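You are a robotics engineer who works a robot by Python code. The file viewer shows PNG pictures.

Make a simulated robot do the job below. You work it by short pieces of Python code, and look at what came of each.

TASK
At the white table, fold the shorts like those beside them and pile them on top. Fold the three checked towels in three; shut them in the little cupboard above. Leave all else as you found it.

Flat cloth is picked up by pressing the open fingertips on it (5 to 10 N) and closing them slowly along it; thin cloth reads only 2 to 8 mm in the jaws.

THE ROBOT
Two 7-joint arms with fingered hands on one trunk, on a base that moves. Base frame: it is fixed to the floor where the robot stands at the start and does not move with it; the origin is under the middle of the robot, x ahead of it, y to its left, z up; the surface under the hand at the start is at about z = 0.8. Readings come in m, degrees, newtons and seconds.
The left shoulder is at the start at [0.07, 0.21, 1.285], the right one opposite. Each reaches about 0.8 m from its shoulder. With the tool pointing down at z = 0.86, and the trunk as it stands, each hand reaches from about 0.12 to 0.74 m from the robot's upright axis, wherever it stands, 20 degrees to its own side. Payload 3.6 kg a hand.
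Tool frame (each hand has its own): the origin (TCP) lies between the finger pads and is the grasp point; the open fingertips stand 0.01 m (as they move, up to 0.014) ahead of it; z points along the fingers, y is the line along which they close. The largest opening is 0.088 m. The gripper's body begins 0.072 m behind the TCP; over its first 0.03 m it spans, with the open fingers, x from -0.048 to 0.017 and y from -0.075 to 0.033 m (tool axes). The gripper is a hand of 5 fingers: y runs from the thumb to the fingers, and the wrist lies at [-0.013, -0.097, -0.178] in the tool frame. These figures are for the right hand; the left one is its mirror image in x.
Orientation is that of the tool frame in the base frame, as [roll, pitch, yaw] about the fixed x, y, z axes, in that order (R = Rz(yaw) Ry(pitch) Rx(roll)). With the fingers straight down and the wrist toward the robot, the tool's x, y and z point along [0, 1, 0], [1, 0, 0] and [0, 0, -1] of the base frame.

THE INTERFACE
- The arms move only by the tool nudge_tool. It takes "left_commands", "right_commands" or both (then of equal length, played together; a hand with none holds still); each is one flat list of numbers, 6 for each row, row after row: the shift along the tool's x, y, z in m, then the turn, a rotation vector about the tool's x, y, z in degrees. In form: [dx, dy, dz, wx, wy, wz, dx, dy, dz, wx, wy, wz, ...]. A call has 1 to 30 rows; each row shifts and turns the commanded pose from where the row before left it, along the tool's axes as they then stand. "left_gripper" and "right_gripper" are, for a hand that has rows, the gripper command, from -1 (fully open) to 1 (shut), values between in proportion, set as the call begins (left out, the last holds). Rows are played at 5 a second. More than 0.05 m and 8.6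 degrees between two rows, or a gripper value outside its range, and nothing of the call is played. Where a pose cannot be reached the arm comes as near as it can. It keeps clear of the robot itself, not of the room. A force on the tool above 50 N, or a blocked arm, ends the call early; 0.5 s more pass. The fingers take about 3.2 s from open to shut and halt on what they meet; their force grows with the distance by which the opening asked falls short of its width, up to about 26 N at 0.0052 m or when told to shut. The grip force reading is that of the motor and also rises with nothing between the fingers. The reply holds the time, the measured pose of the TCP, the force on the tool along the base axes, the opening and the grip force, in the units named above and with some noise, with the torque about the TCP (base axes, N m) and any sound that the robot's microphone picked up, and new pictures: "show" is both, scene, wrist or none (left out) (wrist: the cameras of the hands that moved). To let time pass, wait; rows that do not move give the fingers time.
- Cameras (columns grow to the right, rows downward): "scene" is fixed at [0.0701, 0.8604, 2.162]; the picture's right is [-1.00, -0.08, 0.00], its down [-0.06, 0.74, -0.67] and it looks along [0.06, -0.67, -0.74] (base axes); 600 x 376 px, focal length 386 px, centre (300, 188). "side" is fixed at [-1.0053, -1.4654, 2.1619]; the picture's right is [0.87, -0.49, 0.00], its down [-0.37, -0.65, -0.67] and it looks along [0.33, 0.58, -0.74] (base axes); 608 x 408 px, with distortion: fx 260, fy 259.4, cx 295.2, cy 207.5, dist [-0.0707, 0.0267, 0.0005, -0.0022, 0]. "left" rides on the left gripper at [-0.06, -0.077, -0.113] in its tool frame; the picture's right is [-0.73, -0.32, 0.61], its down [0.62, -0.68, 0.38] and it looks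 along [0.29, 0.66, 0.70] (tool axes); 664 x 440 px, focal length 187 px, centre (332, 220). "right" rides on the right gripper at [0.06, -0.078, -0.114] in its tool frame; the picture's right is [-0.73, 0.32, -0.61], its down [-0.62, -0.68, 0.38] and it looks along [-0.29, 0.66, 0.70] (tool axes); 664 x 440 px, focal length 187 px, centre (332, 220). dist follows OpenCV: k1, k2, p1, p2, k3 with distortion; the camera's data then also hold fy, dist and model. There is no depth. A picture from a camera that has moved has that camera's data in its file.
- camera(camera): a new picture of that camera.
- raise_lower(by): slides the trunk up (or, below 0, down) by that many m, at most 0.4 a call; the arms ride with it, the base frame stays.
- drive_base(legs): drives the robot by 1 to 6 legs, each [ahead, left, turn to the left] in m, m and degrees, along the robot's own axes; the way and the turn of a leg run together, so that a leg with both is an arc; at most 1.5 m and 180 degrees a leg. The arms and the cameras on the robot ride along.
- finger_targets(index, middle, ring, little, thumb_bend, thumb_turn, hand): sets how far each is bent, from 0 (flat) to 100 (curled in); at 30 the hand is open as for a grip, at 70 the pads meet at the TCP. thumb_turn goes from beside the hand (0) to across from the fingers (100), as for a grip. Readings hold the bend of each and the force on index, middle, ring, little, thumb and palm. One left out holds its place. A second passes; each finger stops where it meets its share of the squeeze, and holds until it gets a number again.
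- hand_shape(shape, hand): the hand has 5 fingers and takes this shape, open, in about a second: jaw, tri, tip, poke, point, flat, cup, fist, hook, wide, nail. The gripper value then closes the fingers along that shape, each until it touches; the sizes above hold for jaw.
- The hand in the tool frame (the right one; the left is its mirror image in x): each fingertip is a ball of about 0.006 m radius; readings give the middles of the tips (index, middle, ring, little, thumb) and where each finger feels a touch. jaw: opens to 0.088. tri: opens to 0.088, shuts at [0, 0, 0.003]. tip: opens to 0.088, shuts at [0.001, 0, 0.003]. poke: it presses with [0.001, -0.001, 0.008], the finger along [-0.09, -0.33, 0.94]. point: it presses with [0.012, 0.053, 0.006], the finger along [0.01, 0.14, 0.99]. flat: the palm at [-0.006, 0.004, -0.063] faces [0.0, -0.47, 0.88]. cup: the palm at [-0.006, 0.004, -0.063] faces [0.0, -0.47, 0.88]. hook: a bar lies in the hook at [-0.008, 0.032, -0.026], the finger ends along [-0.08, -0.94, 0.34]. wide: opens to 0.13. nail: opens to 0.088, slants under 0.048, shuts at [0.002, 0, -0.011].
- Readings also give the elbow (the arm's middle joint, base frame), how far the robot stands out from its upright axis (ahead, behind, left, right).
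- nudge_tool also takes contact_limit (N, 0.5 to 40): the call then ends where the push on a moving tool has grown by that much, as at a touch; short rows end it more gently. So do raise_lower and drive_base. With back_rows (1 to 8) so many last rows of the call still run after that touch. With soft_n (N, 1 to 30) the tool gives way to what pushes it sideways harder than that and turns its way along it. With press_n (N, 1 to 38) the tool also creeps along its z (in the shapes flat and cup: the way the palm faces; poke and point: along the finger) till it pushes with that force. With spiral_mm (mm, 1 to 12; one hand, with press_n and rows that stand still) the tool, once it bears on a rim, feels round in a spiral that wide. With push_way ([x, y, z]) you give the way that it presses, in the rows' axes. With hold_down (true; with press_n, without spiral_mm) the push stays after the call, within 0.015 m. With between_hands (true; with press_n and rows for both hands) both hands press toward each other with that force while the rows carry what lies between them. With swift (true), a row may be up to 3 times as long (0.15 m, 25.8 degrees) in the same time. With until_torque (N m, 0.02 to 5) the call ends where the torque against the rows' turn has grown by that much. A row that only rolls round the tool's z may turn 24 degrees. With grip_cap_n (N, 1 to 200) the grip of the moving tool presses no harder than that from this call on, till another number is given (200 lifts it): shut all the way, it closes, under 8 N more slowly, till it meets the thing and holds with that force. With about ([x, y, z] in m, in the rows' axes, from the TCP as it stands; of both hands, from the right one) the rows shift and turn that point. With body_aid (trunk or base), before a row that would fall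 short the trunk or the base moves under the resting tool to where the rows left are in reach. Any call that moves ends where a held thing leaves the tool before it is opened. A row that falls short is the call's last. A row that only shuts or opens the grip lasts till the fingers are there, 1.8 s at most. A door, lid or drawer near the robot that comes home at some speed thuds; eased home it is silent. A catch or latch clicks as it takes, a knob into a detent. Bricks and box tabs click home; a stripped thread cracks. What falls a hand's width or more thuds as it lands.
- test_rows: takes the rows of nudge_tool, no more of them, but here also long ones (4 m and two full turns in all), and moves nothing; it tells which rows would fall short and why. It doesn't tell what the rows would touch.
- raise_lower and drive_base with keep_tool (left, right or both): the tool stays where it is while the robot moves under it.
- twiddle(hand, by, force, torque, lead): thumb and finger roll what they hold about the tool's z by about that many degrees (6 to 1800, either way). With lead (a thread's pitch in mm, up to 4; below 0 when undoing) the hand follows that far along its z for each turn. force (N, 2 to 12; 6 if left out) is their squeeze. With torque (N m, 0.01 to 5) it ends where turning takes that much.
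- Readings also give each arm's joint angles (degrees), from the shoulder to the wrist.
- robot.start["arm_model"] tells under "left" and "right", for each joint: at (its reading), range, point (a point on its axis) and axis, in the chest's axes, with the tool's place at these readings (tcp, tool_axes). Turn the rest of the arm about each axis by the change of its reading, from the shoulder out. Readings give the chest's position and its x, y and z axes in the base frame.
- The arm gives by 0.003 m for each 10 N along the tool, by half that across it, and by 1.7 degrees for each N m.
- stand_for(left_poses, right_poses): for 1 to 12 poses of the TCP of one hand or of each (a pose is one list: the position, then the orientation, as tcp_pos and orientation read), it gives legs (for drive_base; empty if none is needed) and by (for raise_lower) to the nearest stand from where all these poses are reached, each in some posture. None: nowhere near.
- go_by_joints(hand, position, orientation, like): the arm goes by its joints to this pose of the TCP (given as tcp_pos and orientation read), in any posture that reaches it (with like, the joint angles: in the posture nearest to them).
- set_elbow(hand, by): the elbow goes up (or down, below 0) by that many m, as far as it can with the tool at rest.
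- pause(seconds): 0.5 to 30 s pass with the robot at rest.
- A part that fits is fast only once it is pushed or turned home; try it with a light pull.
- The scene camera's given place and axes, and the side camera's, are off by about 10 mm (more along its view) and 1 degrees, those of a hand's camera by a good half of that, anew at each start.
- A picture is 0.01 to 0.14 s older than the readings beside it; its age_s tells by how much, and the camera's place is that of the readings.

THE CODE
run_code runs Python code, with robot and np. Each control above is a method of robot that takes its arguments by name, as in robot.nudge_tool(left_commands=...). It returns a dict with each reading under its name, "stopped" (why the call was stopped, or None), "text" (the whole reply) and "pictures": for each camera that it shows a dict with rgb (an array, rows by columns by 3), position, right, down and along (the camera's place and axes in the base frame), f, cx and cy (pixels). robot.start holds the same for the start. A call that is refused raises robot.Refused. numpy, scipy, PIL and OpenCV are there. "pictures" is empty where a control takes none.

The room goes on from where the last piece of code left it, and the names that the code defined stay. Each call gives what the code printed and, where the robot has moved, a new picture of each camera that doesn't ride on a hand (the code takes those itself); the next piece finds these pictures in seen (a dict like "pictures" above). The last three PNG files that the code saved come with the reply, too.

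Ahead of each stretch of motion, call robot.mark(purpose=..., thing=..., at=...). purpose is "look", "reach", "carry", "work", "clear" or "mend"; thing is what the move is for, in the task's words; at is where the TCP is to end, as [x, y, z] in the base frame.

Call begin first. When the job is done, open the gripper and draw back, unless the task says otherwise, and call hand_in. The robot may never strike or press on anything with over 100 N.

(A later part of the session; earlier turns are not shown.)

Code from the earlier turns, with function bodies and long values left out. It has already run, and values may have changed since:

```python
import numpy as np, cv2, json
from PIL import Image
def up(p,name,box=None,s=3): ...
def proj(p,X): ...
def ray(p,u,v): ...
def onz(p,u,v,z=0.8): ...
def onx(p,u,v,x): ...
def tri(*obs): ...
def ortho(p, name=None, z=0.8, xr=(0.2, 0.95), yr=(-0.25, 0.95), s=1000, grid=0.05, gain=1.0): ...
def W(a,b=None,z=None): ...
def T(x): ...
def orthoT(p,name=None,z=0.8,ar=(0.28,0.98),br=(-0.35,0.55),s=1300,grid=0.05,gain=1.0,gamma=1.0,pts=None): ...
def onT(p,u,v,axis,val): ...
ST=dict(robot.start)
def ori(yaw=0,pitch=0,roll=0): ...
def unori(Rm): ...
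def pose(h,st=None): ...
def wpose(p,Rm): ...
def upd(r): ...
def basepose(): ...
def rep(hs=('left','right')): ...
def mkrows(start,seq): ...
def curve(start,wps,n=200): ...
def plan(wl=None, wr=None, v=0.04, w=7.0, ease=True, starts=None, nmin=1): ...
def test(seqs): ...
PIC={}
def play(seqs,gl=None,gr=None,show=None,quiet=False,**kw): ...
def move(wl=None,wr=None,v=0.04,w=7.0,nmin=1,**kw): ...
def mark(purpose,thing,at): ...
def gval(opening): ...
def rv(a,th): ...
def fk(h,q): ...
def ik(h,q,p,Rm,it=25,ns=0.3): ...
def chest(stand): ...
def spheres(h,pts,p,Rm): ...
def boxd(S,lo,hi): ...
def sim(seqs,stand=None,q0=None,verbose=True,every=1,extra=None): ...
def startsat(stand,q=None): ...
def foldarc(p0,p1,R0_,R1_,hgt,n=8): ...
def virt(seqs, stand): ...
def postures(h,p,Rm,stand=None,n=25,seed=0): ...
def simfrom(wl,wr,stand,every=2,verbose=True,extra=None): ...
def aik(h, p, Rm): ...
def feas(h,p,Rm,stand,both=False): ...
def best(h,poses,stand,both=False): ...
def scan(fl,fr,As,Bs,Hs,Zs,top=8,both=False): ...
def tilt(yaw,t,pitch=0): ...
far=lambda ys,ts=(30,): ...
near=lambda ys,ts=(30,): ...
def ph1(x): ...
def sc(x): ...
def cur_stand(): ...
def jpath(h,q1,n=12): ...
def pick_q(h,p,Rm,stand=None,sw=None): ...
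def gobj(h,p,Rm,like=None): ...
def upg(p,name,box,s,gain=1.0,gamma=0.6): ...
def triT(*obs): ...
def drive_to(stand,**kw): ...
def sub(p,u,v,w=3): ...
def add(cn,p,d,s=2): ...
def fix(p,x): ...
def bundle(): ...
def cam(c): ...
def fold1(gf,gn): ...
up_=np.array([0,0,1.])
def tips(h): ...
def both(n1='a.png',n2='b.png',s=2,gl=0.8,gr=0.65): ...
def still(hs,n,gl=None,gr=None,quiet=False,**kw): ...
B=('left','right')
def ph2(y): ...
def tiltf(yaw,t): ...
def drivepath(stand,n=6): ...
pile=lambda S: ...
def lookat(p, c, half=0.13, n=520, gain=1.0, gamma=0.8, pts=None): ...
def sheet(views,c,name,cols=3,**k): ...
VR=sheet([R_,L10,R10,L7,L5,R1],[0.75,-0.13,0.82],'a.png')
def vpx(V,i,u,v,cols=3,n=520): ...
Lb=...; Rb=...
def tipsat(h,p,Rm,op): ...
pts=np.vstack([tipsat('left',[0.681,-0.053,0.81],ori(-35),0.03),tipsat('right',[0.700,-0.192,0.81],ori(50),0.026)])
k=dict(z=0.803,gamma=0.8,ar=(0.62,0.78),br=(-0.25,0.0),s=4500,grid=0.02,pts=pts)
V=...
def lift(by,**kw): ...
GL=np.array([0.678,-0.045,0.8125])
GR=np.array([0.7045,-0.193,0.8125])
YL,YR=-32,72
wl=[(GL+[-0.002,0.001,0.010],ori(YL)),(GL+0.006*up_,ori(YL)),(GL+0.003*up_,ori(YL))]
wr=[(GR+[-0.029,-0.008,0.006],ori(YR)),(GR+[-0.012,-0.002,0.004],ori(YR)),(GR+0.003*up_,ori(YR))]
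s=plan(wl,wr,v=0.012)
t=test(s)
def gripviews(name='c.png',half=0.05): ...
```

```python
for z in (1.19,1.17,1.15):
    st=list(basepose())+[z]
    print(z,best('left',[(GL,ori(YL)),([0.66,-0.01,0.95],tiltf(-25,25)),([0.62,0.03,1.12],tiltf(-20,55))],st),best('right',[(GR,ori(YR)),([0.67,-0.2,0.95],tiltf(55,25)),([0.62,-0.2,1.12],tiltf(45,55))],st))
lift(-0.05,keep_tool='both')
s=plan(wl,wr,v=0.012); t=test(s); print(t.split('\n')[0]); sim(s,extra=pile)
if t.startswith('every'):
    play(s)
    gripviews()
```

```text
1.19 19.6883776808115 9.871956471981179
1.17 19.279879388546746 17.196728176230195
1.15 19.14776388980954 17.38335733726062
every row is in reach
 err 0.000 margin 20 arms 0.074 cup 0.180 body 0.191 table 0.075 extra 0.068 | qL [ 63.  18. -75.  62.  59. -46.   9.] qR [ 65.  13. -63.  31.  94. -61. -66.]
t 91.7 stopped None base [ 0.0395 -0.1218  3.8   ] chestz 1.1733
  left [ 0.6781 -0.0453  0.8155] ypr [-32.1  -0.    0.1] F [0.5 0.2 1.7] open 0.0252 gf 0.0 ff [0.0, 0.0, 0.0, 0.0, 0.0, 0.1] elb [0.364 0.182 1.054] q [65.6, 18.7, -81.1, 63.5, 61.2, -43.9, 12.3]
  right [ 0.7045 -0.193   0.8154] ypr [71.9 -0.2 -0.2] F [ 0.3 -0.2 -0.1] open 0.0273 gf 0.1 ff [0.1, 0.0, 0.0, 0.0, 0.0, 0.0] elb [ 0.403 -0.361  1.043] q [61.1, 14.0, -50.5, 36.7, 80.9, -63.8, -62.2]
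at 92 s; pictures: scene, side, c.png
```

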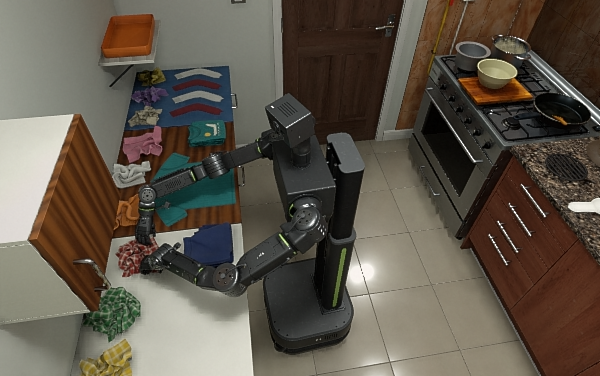

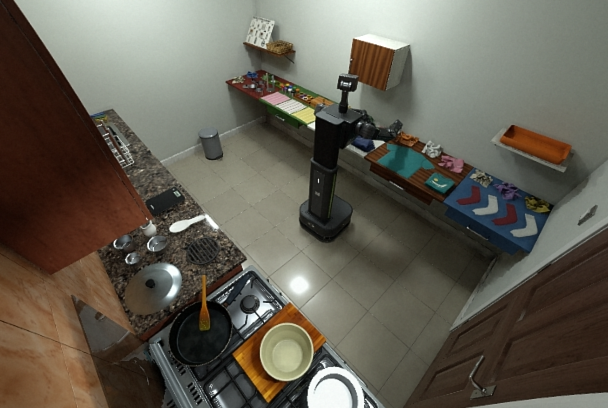

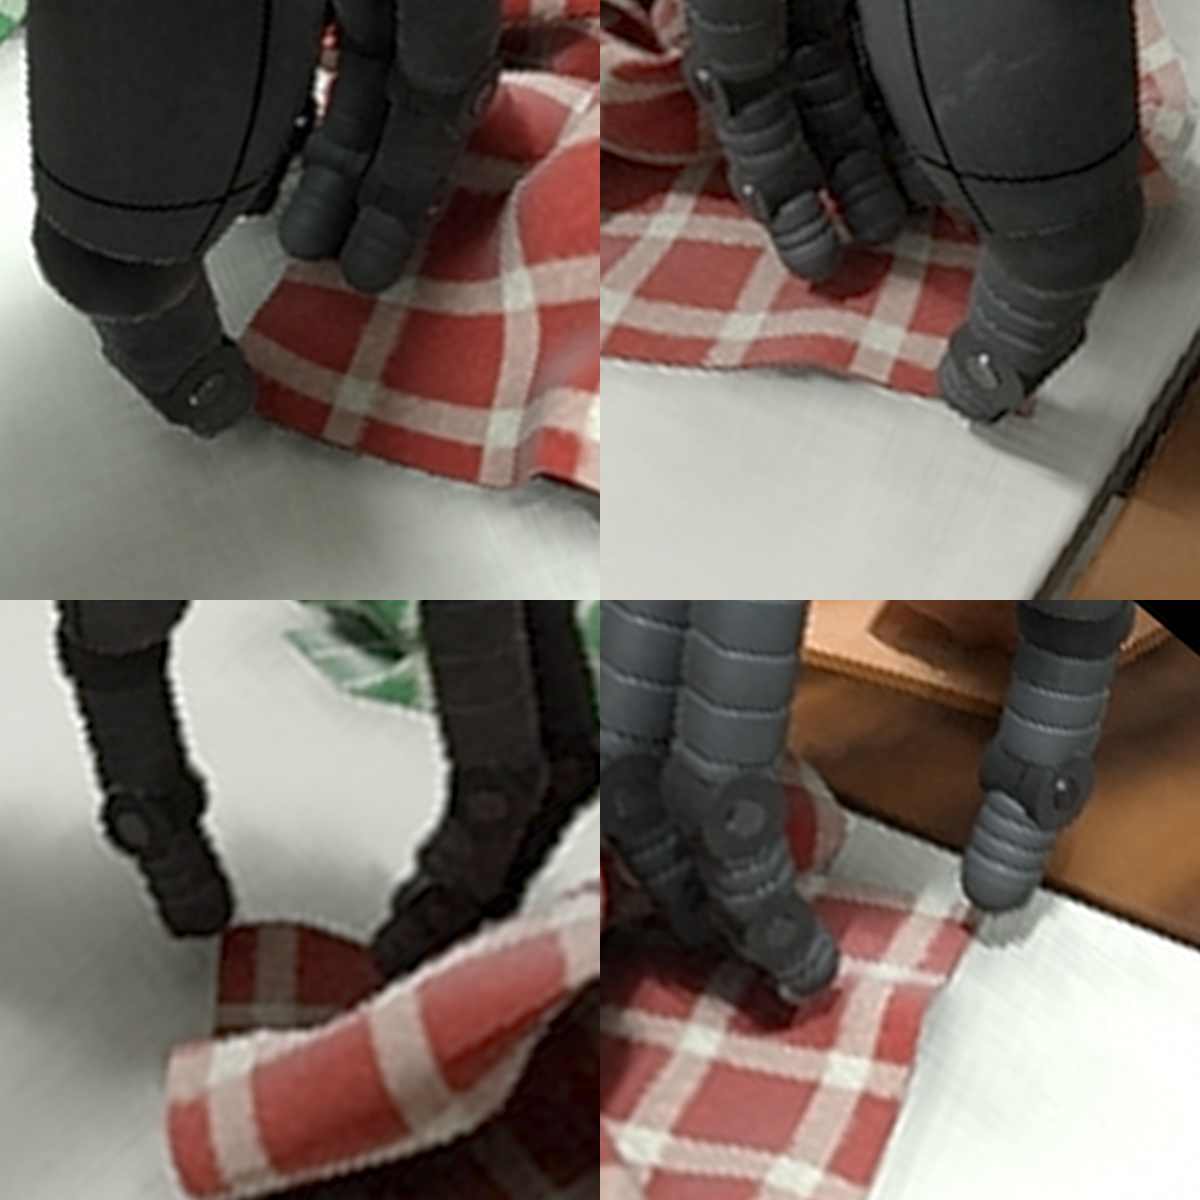

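```python
def pinch(hs=B,dz=0.0045,f=6):
    w_={h:[(pose(h)[0]-dz*up_,pose(h)[1])] for h in hs}
    move(w_.get('left'),w_.get('right'),v=0.003,press_n=f,nmin=4,quiet=True)
    print([ (h,round(pose(h)[0][2],4),round(ST[h+'_force'][2],1)) for h in hs])
    still(hs,2,gl=1 if 'left' in hs else None,gr=1 if 'right' in hs else None,press_n=f)
pinch()
gripviews()
```

```text
[('left', np.float64(0.8115), 6.2), ('right', np.float64(0.8091), 10.1)]
t 95.4 stopped None base [ 0.0395 -0.1218  3.8   ] chestz 1.1734
  left [ 0.6782 -0.0452  0.8125] ypr [-32.1   0.2   0.1] F [1.1 0.1 4.9] open 0.0 gf 26.1 ff [0.1, 0.0, 0.1, 0.0, 0.1, 0.0] elb [0.364 0.179 1.052] q [65.2, 18.2, -80.9, 62.4, 61.4, -43.3, 11.5]
  right [ 0.7042 -0.1932  0.8098] ypr [71.9 -0.2 -0.4] F [ 1.3 -0.2  6.3] open 0.0 gf 26.0 ff [0.0, 0.1, 0.1, 0.1, 0.1, 0.1] elb [ 0.403 -0.355  1.044] q [61.2, 12.9, -50.2, 34.1, 81.0, -63.2, -64.1]
at 95 s; pictures: scene, side, c.png
```

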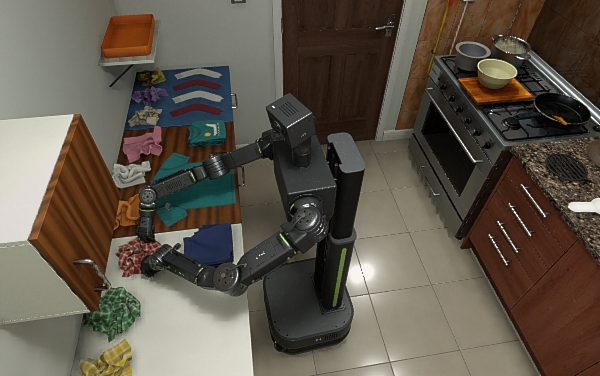

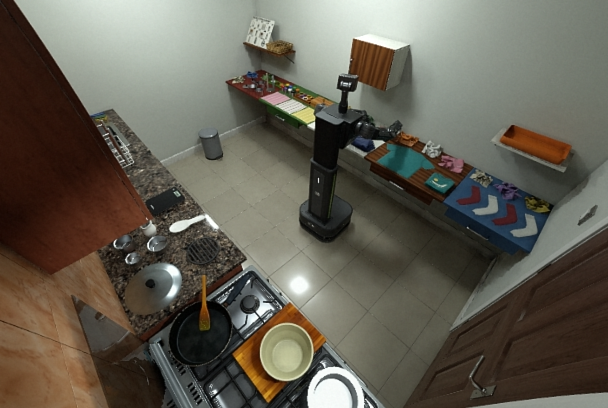

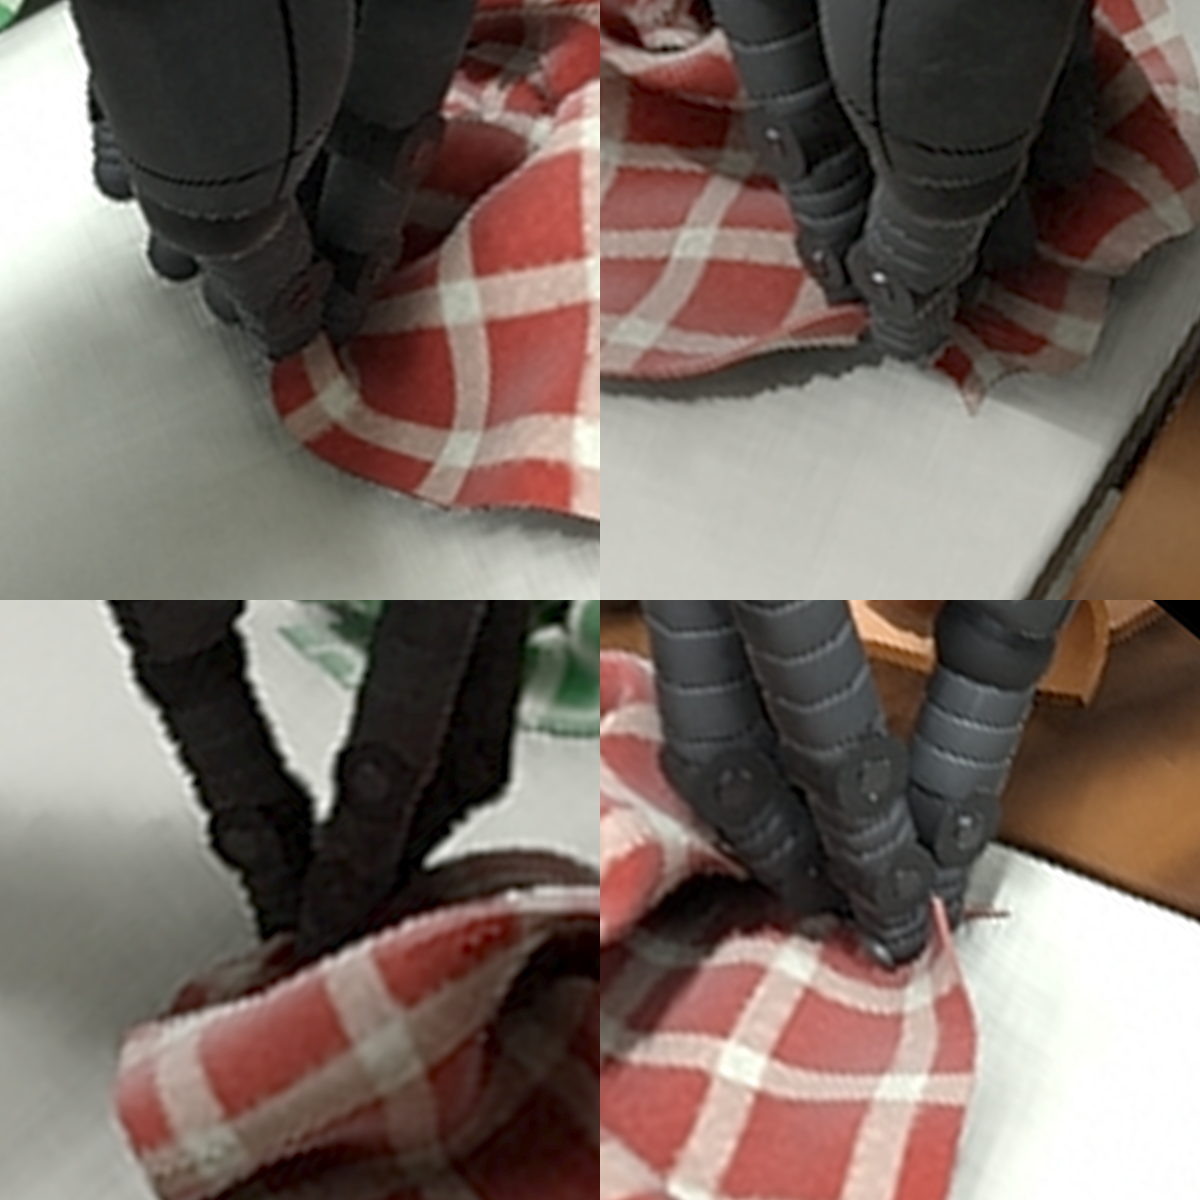

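```python
pl,Rl=pose('left');pr,Rr=pose('right')
wl=[(pl+[0,0.003,0.03],Rl),([0.672,-0.005,0.96],tiltf(-25,20))]
wr=[(pr+[-0.002,0,0.03],Rr),([0.675,-0.195,0.96],tiltf(55,20))]
mark('work','checked towel (red)',[0.62,0.03,1.12])
s=plan(wl,wr,v=0.028); t=test(s); print(t.split('\n')[0]); sim(s,extra=pile)
if t.startswith('every'):
    play(s); both()
```

```text
every row is in reach
 err 0.000 margin 18 arms 0.075 cup 0.139 body 0.190 table 0.084 extra 0.071 | qL [ 68.  36. -74.  95.  35. -51.  37.] qR [ 68.  41. -70.  93.  60. -47.  -4.]
t 97.7 stopped None base [ 0.0395 -0.1218  3.8   ] chestz 1.1742
  left [ 0.6713 -0.0057  0.9576] ypr [-26.3  18.1   9.1] F [ 0.2  0.6 -0.9] open 0.0 gf 25.7 ff [0.0, 0.0, 0.0, 0.0, 0.0, 0.1] elb [0.335 0.264 1.086] q [68.9, 35.5, -75.0, 96.3, 34.3, -51.3, 38.7]
  right [ 0.6752 -0.195   0.9579] ypr [ 56.8  11.5 -16.4] F [1.1 1.1 0.7] open 0.0 gf 26.2 ff [0.0, 0.1, 0.0, 0.0, 0.0, 0.1] elb [ 0.359 -0.471  1.033] q [53.4, 35.2, -48.0, 94.1, 53.9, -57.8, -13.0]
at 98 s; pictures: scene, side, a.png, b.png
```

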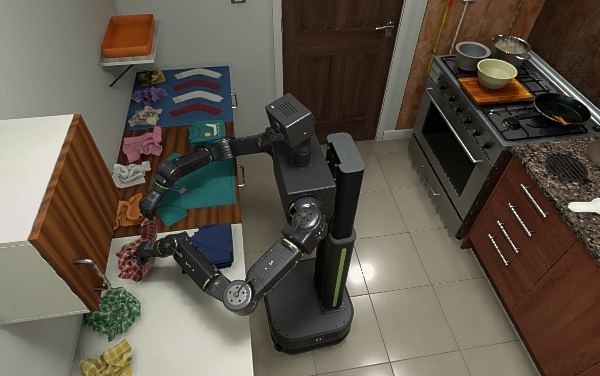

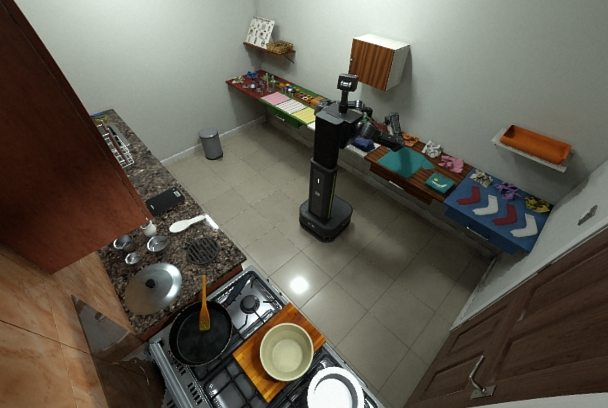

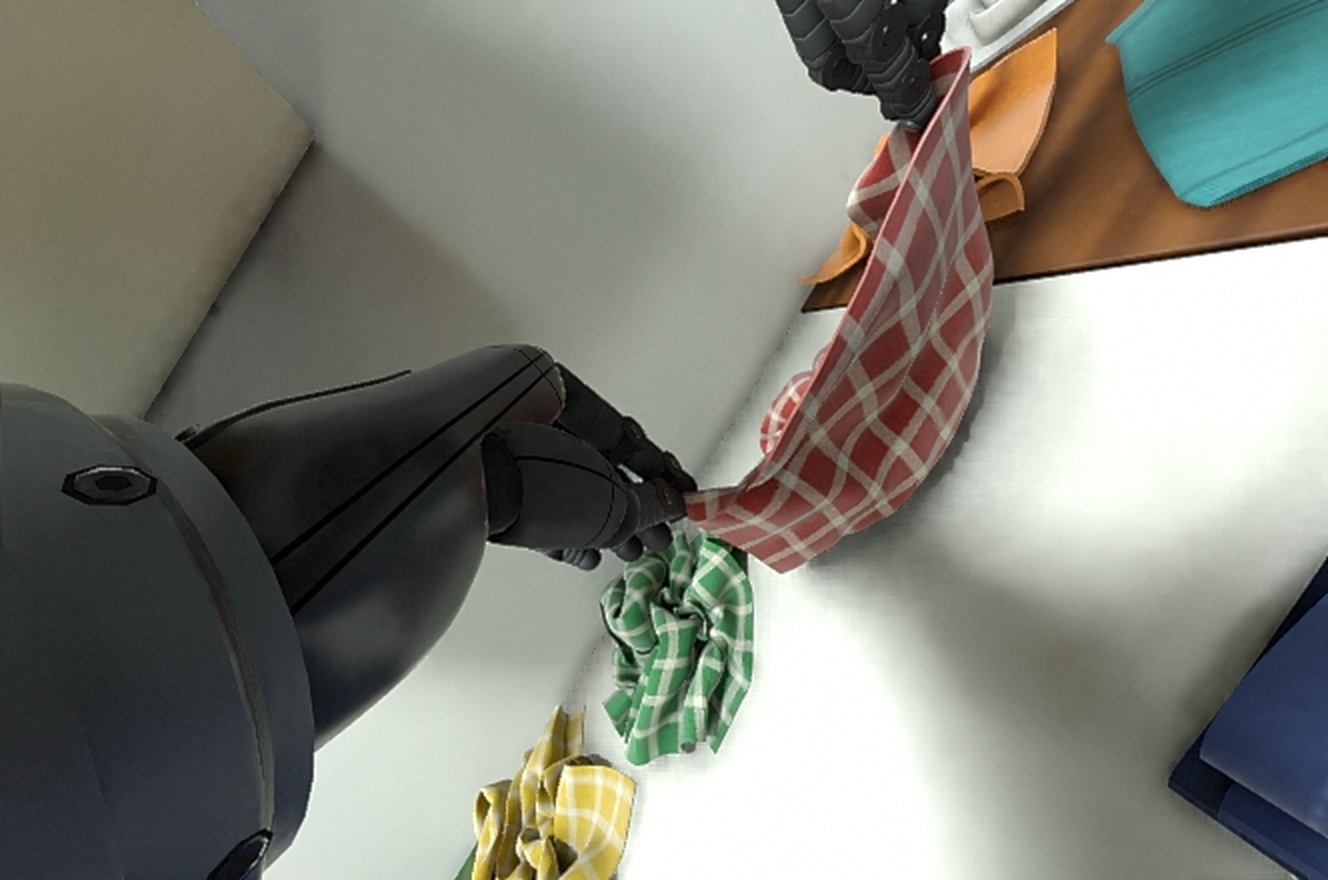

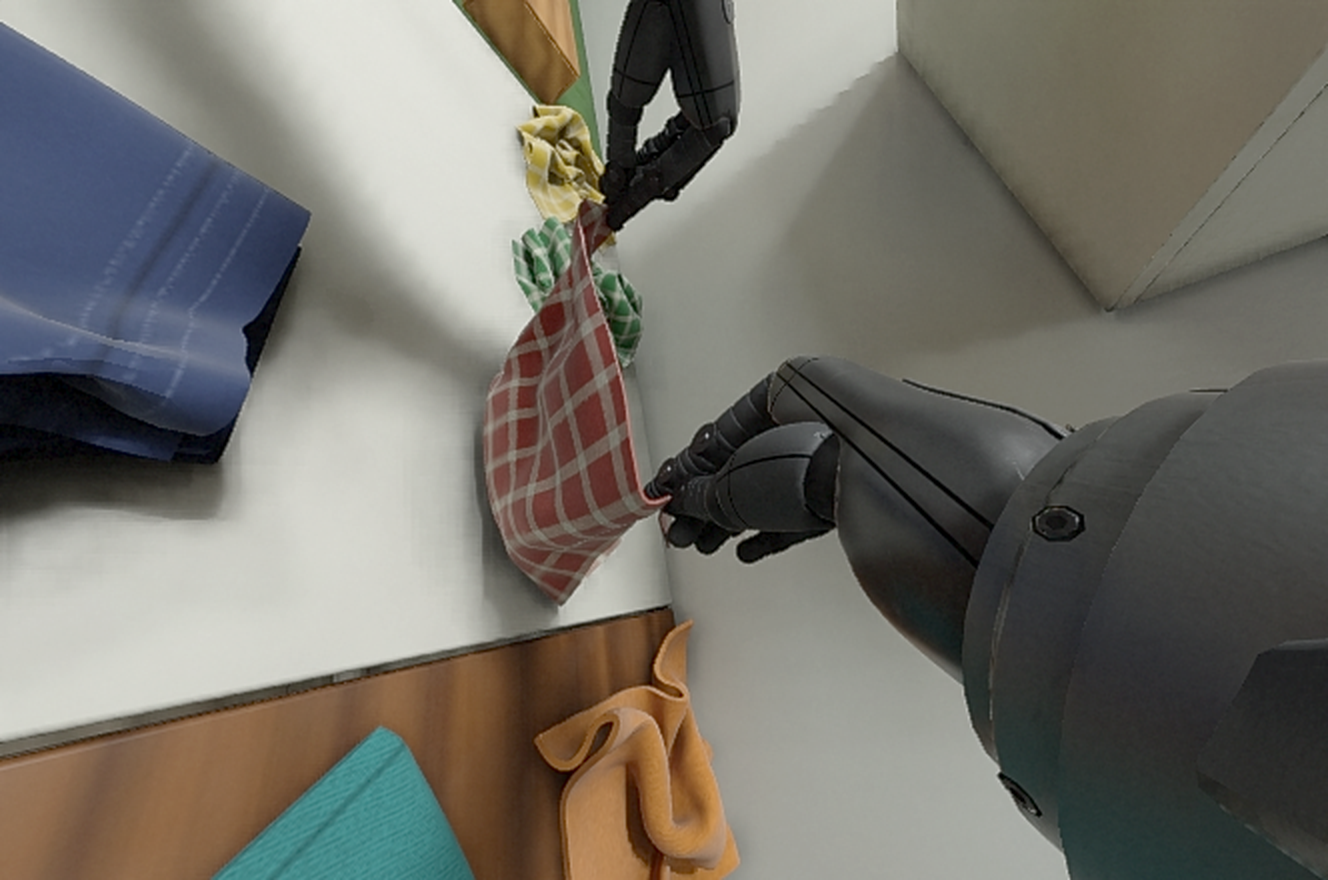

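```python
wl=[([0.655,0.005,1.06],tiltf(-22,38)),([0.615,0.015,1.15],tiltf(-22,50))]
wr=[([0.655,-0.195,1.06],tiltf(48,38)),([0.615,-0.192,1.15],tiltf(45,50))]
s=plan(wl,wr,v=0.028); t=test(s); print(t.split('\n')[0]); sim(s,extra=pile)
if t.startswith('every'):
    play(s); both()
    upg(cam('side'),'c.png',(340,70,420,160),10,1.3,0.7)
```

```text
every row is in reach
 err 0.000 margin 18 arms 0.124 cup 0.053 body 0.190 table 0.189 extra 0.146 | qL [ 74.  49. -67. 125.  13. -60.  53.] qR [ 76.  51. -65. 126.  26. -58.  29.]
t 100.5 stopped None base [ 0.0395 -0.1218  3.8   ] chestz 1.1728
  left [0.6153 0.0154 1.1501] ypr [-31.9  45.1  23.7] F [-1.6 -1.7 -0.5] open 0.0 gf 26.6 ff [0.1, 0.0, 0.0, 0.0, 0.0, 0.1] elb [0.299 0.316 1.117] q [72.6, 47.7, -64.3, 124.9, 13.5, -60.5, 50.7]
  right [ 0.6157 -0.1917  1.1501] ypr [ 56.8  32.7 -39.7] F [1.8 2.3 0.6] open 0.0 gf 26.2 ff [0.1, 0.0, 0.0, 0.0, 0.0, 0.0] elb [ 0.356 -0.495  1.054] q [56.2, 39.9, -39.7, 126.4, 26.7, -67.2, 10.1]
at 101 s; pictures: scene, side, a.png, b.png, c.png
```

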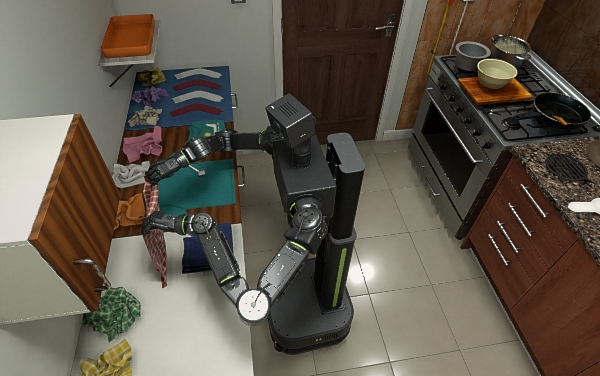

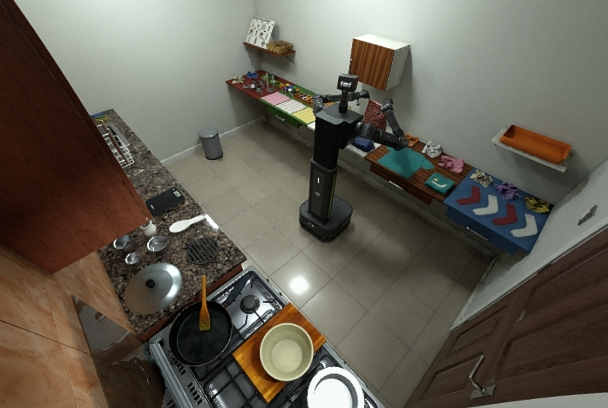

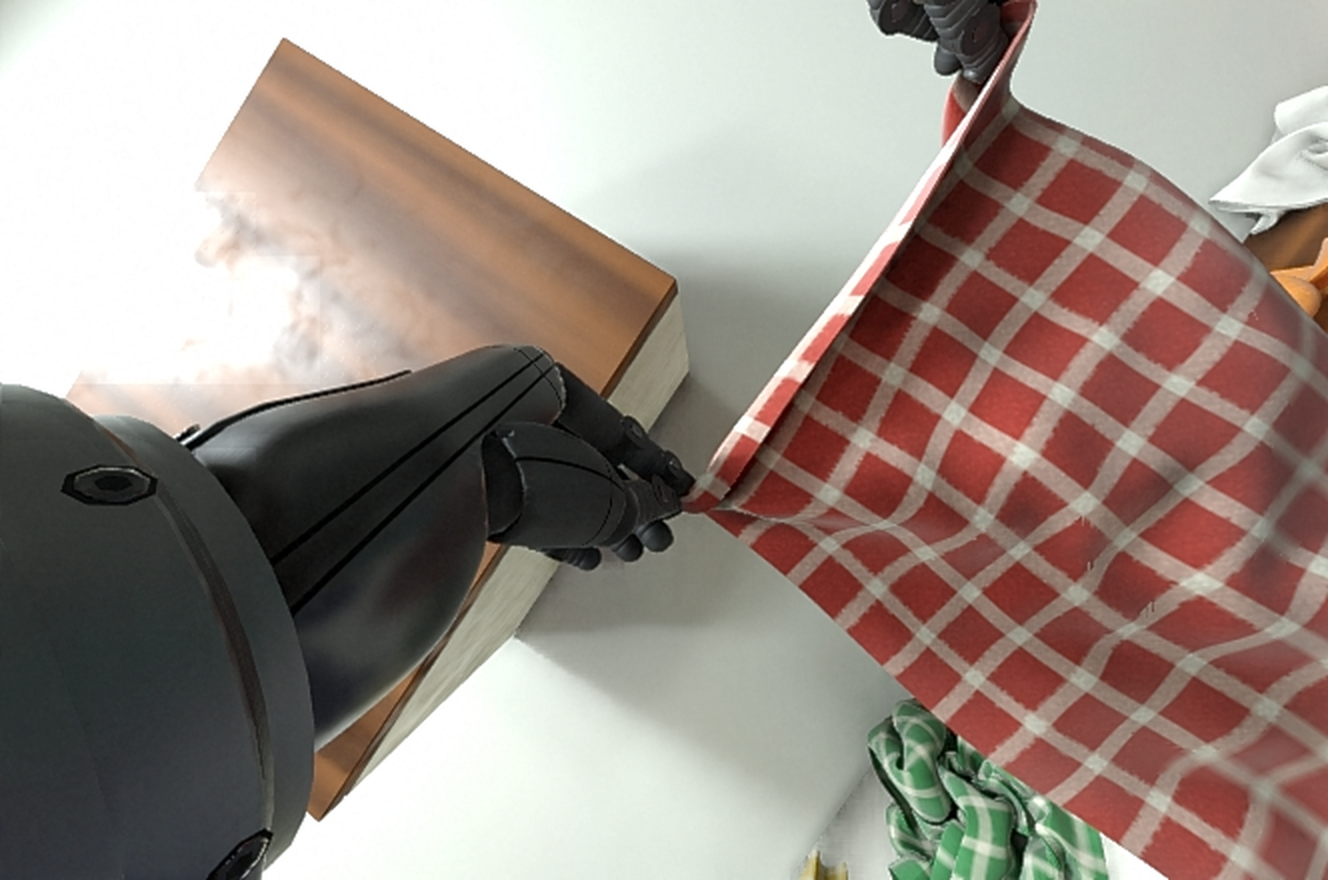

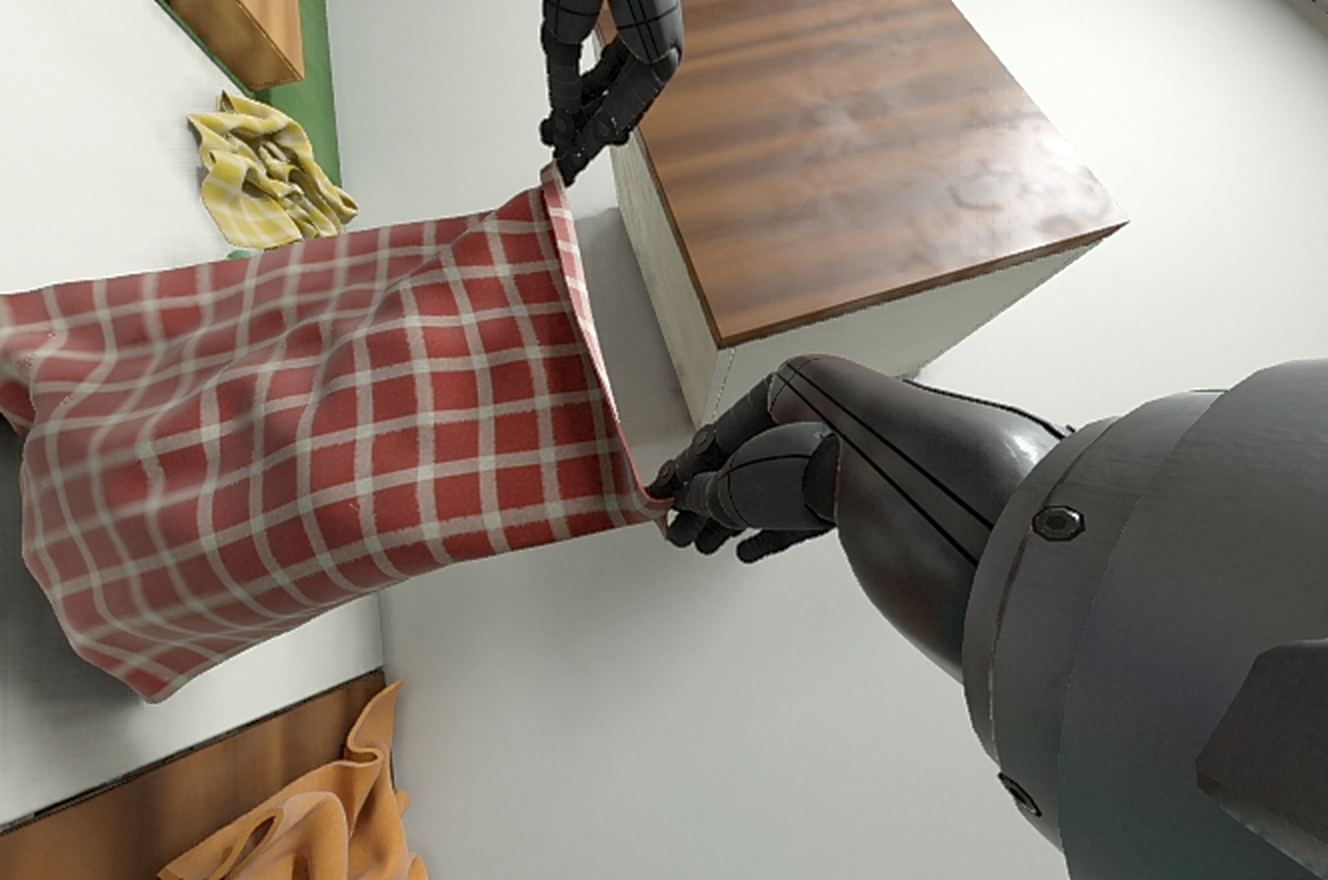

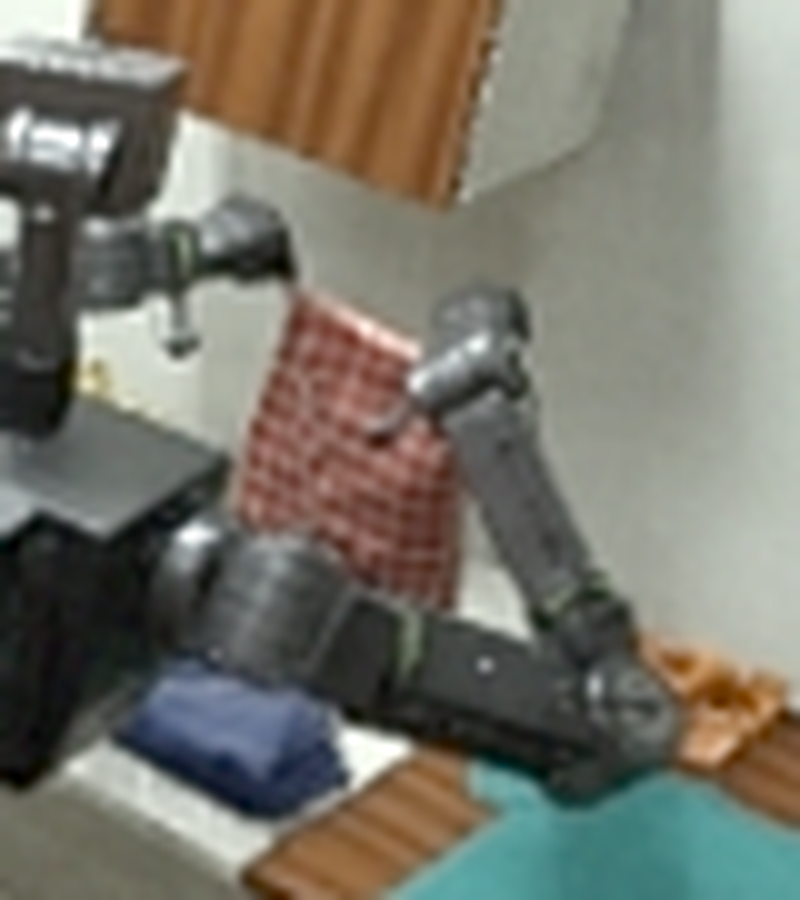

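```python
def orthoV(p,a=0.62,br=(-0.3,0.1),zr=(0.76,1.2),s=1400,gamma=0.8,grid=0.05):
    Wd=int((br[1]-br[0])*s);H=int((zr[1]-zr[0])*s)
    Y,Zz=np.meshgrid(br[1]-(np.arange(Wd)+.5)/s,zr[1]-(np.arange(H)+.5)/s)
    uv=proj(p,W(np.stack([np.full_like(Y,a),Y,Zz],-1))).astype(np.float32)
    im=cv2.remap(np.asarray(p['rgb']).astype(np.uint8),uv[...,0]-0.5,uv[...,1]-0.5,cv2.INTER_CUBIC)
    im=np.clip(255*(im/255)**gamma,0,255).astype(np.uint8); ov=im.copy()
    for z in np.arange(np.ceil(zr[0]/grid)*grid,zr[1],grid):
        r=int((zr[1]-z)*s); cv2.line(ov,(0,r),(Wd,r),(0,255,255),1); cv2.putText(im,'%.2f'%z,(2,r+4),0,0.45,(255,0,255),1)
    for y in np.arange(np.ceil(br[0]/grid)*grid,br[1],grid):
        c=int((br[1]-y)*s); cv2.line(ov,(c,0),(c,H),(0,255,255),1); cv2.putText(im,'%.2f'%y,(c-15,12),0,0.45,(255,0,255),1)
    return cv2.addWeighted(im,0.75,ov,0.25,0)
Image.fromarray(np.hstack([orthoV(PIC['left'],0.615),orthoV(PIC['right'],0.615)])).save('a.png')
upg(cam('scene'),'b.png',(110,170,240,310),7,1.2,0.8)
for z in(0.8,0.82,0.84): print(onT(PIC['scene'],164,288,2,z),onT(PIC['right'],153/2,703/2,2,z))
```

```text
[0.6463 0.0317 0.8   ] [ 0.731  -0.2004  0.8   ]
[0.6407 0.0433 0.82  ] [ 0.7156 -0.2006  0.82  ]
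[0.6351 0.0548 0.84  ] [ 0.7001 -0.2009  0.84  ]
at 101 s; pictures: a.png, b.png
```

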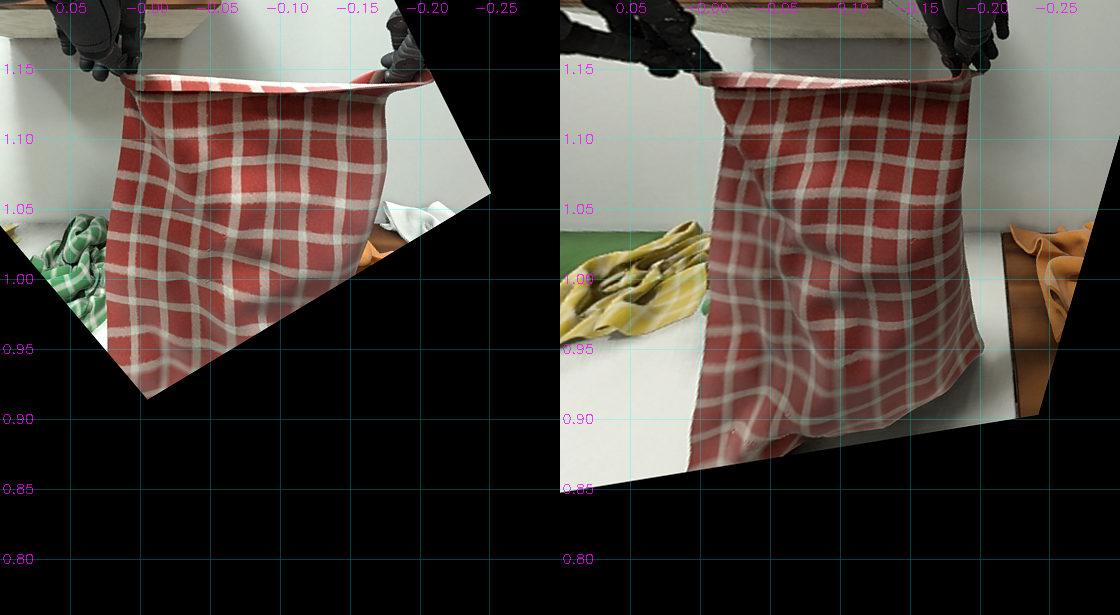

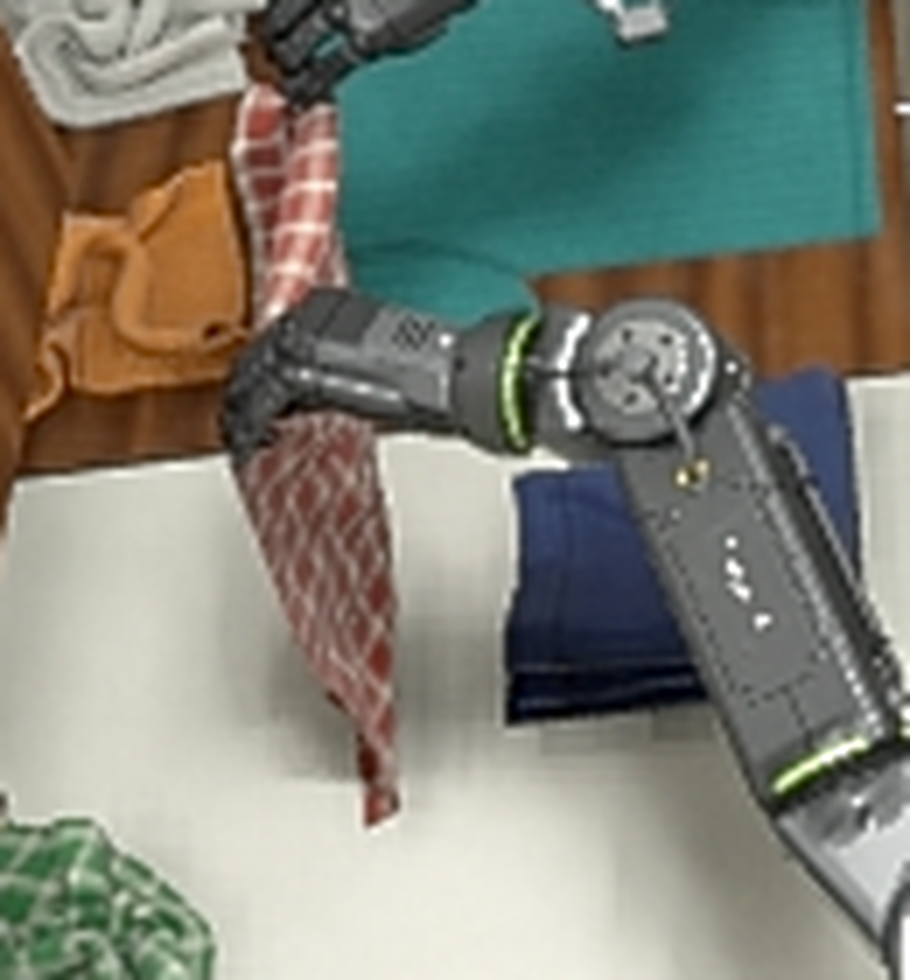

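```python
def laypath(bl,br,yl,yr):
    prof=[(0.66,1.13,50),(0.58,1.05,42),(0.45,0.95,30),(0.31,0.88,20),(0.40,0.92,5),(0.51,0.84,-10)]
    return [([a,bl,z],tiltf(yl,t)) for a,z,t in prof],[([a,br,z],tiltf(yr,t)) for a,z,t in prof]
def f2path(bl,br,y):
    prof=[(0.61,0.812,0),(0.52,0.9,15),(0.42,0.83,35)]
    return [([a,bl,z],tiltf(-y,t)) for a,z,t in prof],[([a,br,z],tiltf(y,t)) for a,z,t in prof]
wl,wr=laypath(0.305,0.095,-22,45); wl2,wr2=f2path(0.315,0.085,15)
o=scan({0:wl+wl2},{0:wr+wr2},[-0.16,-0.12,-0.08,-0.04,0,0.04],[0.15,0.2,0.25],[0,4],[1.173,1.22,1.28,1.34,1.4],top=12)
```

```text
(np.float64(27.7), (0.04, 0.2, 0.0, 1.4), 28, 0, 28, 0)
(np.float64(21.8), (0.04, 0.25, 0.0, 1.4), 22, 0, 30, 0)
(np.float64(21.4), (0.04, 0.15, 0.0, 1.4), 27, 0, 21, 0)
(np.float64(20.9), (0.04, 0.15, 4.0, 1.4), 21, 0, 30, 0)
(np.float64(18.2), (0.0, 0.15, 0.0, 1.34), 21, 0, 18, 0)
(np.float64(17.8), (0.0, 0.2, 4.0, 1.34), 18, 0, 20, 0)
(np.float64(17.6), (0.04, 0.2, 4.0, 1.4), 18, 0, 28, 0)
(np.float64(16.1), (0.0, 0.2, 0.0, 1.34), 16, 0, 21, 0)
(np.float64(13.7), (0.0, 0.15, 4.0, 1.34), 22, 0, 14, 0)
(np.float64(13.3), (-0.04, 0.15, 4.0, 1.28), 14, 0, 13, 0)
(np.float64(13.2), (-0.04, 0.2, 0.0, 1.28), 13, 0, 13, 0)
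(np.float64(12.0), (-0.04, 0.15, 0.0, 1.28), 12, 0, 15, 0)
at 101 s; pictures: none, as the robot has not moved
```

```python
S4=[0.04,0.2,0,1.40]
for st in drivepath(S4,4):
    q=startsat(st); print(np.round(st,3),q['left'][0],q['right'][0])
mark('carry','checked towel (red)',[0.62,0.30,1.15])
r=drive_to(S4); rep()
r=lift(1.40-ST['chest position'][2],keep_tool='both'); rep()
both()
```

```text
[ 0.04  -0.122  3.8    1.173] [0.6129 0.0124 1.1527] [ 0.6121 -0.1948  1.1532]
[ 0.037 -0.015  2.533  1.173] [0.6136 0.107  1.1527] [ 0.6082 -0.1001  1.1532]
[0.037 0.093 1.267 1.173] [0.6163 0.2016 1.1527] [ 0.6063 -0.0053  1.1532]
[0.04  0.2   0.    1.173] [0.6211 0.2961 1.1527] [0.6065 0.0894 1.1532]
t 103.7 stopped None base [ 0.0405  0.2034 -0.1   ] chestz 1.1727
  left [0.6235 0.302  1.1501] ypr [-35.9  45.2  23.8] F [-1.8 -2.6 -0.3] open 0.0 gf 25.6 ff [0.1, 0.0, 0.0, 0.1, 0.1, 0.0] elb [0.329 0.623 1.117] q [72.6, 47.7, -64.3, 124.9, 13.6, -60.5, 50.7]
  right [0.6093 0.0951 1.1505] ypr [ 52.8  32.6 -39.7] F [2.4 3.2 0.8] open 0.0 gf 26.2 ff [0.0, 0.0, 0.1, 0.0, 0.0, 0.0] elb [ 0.328 -0.189  1.054] q [56.2, 39.9, -39.7, 126.4, 26.8, -67.2, 10.1]
t 107.7 stopped None base [ 0.0404  0.2035 -0.1   ] chestz 1.3995
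  left [0.623  0.3009 1.1497] ypr [-35.9  45.1  23.7] F [-1.7 -1.7 -0.2] open 0.0 gf 26.4 ff [0.0, 0.1, 0.1, 0.0, 0.0, 0.0] elb [0.277 0.608 1.229] q [41.9, 44.2, -69.7, 112.0, -31.2, -45.1, 71.3]
  right [0.6093 0.0949 1.1499] ypr [ 52.9  32.7 -39.7] F [1.8 3.2 1.6] open 0.0 gf 25.6 ff [0.0, 0.0, 0.0, 0.0, 0.0, 0.0] elb [ 0.23  -0.181  1.176] q [23.3, 38.3, -43.5, 116.2, -7.4, -37.8, 18.3]
at 108 s; pictures: scene, side, a.png, b.png
```

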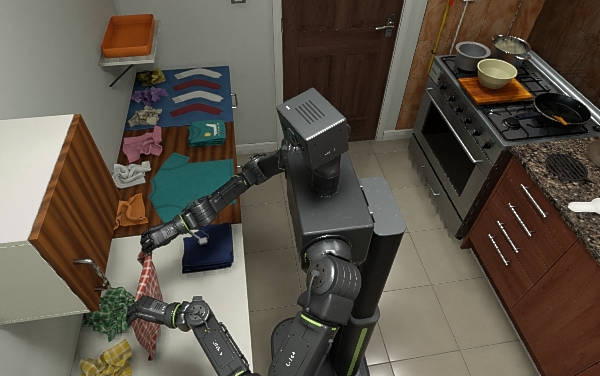

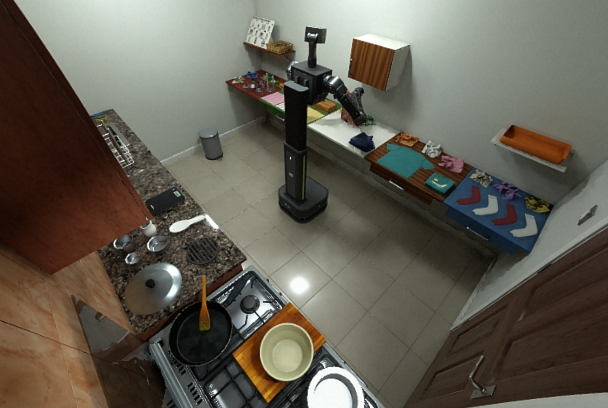

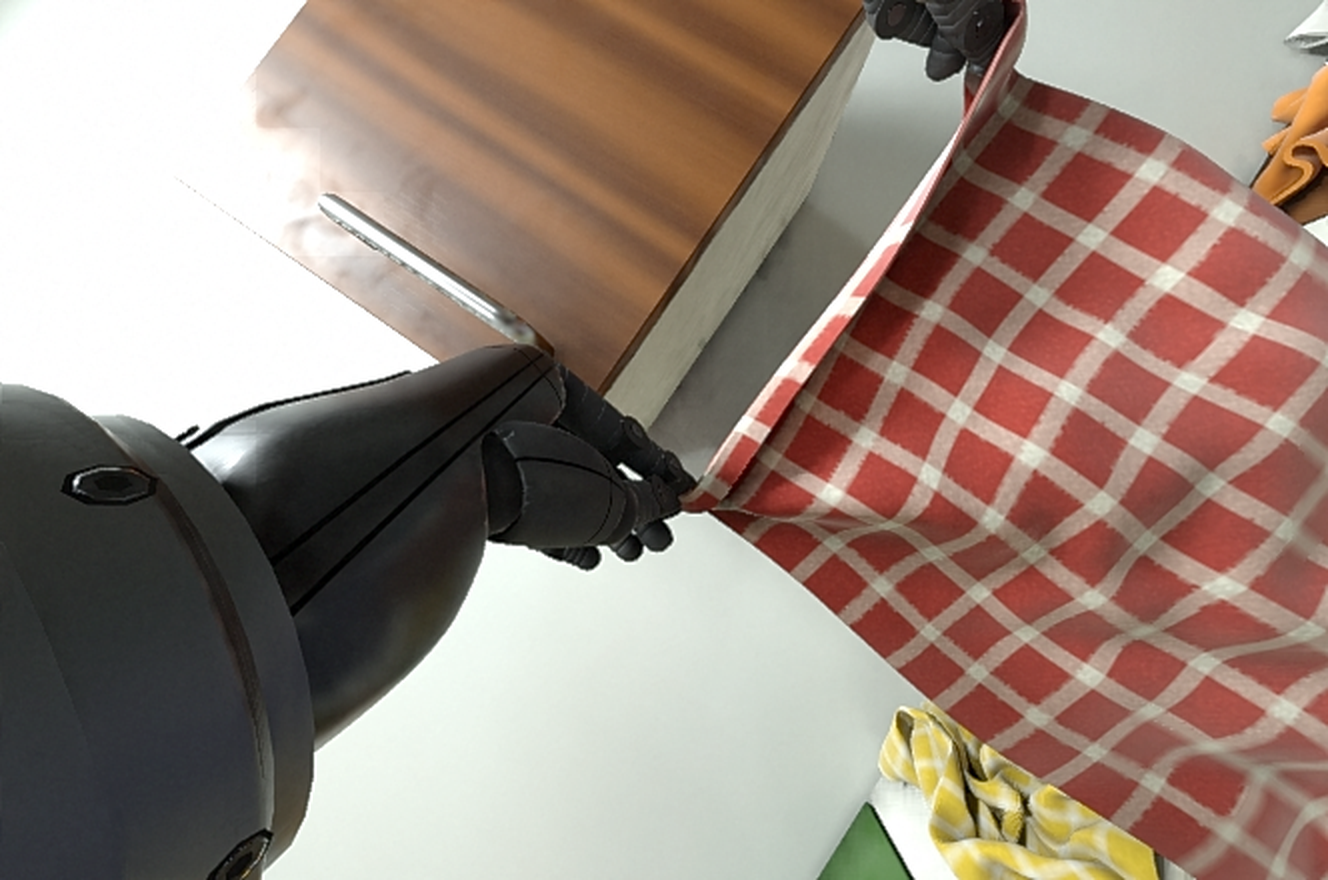

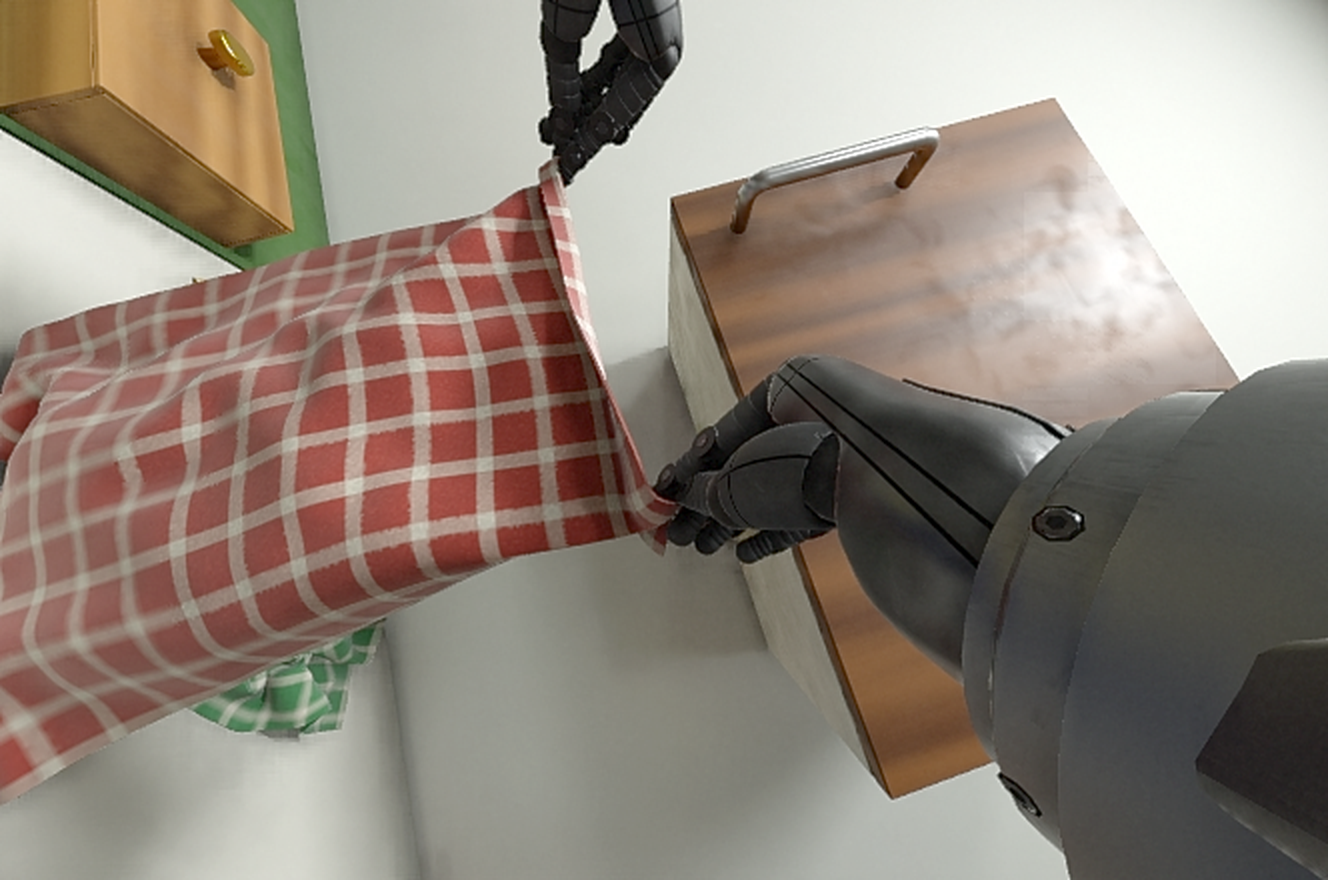

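```python
Lh,Rh=PIC['left'],PIC['right']; HL_,HR_=Lh,Rh
gripviews('a.png',0.04)
upg(cam('scene'),'b.png',(90,230,200,376),7,1.2,0.8)
upg(cam('side'),'c.png',(310,70,390,150),10,1.3,0.7)
```

```text
at 108 s; pictures: a.png, b.png, c.png
```

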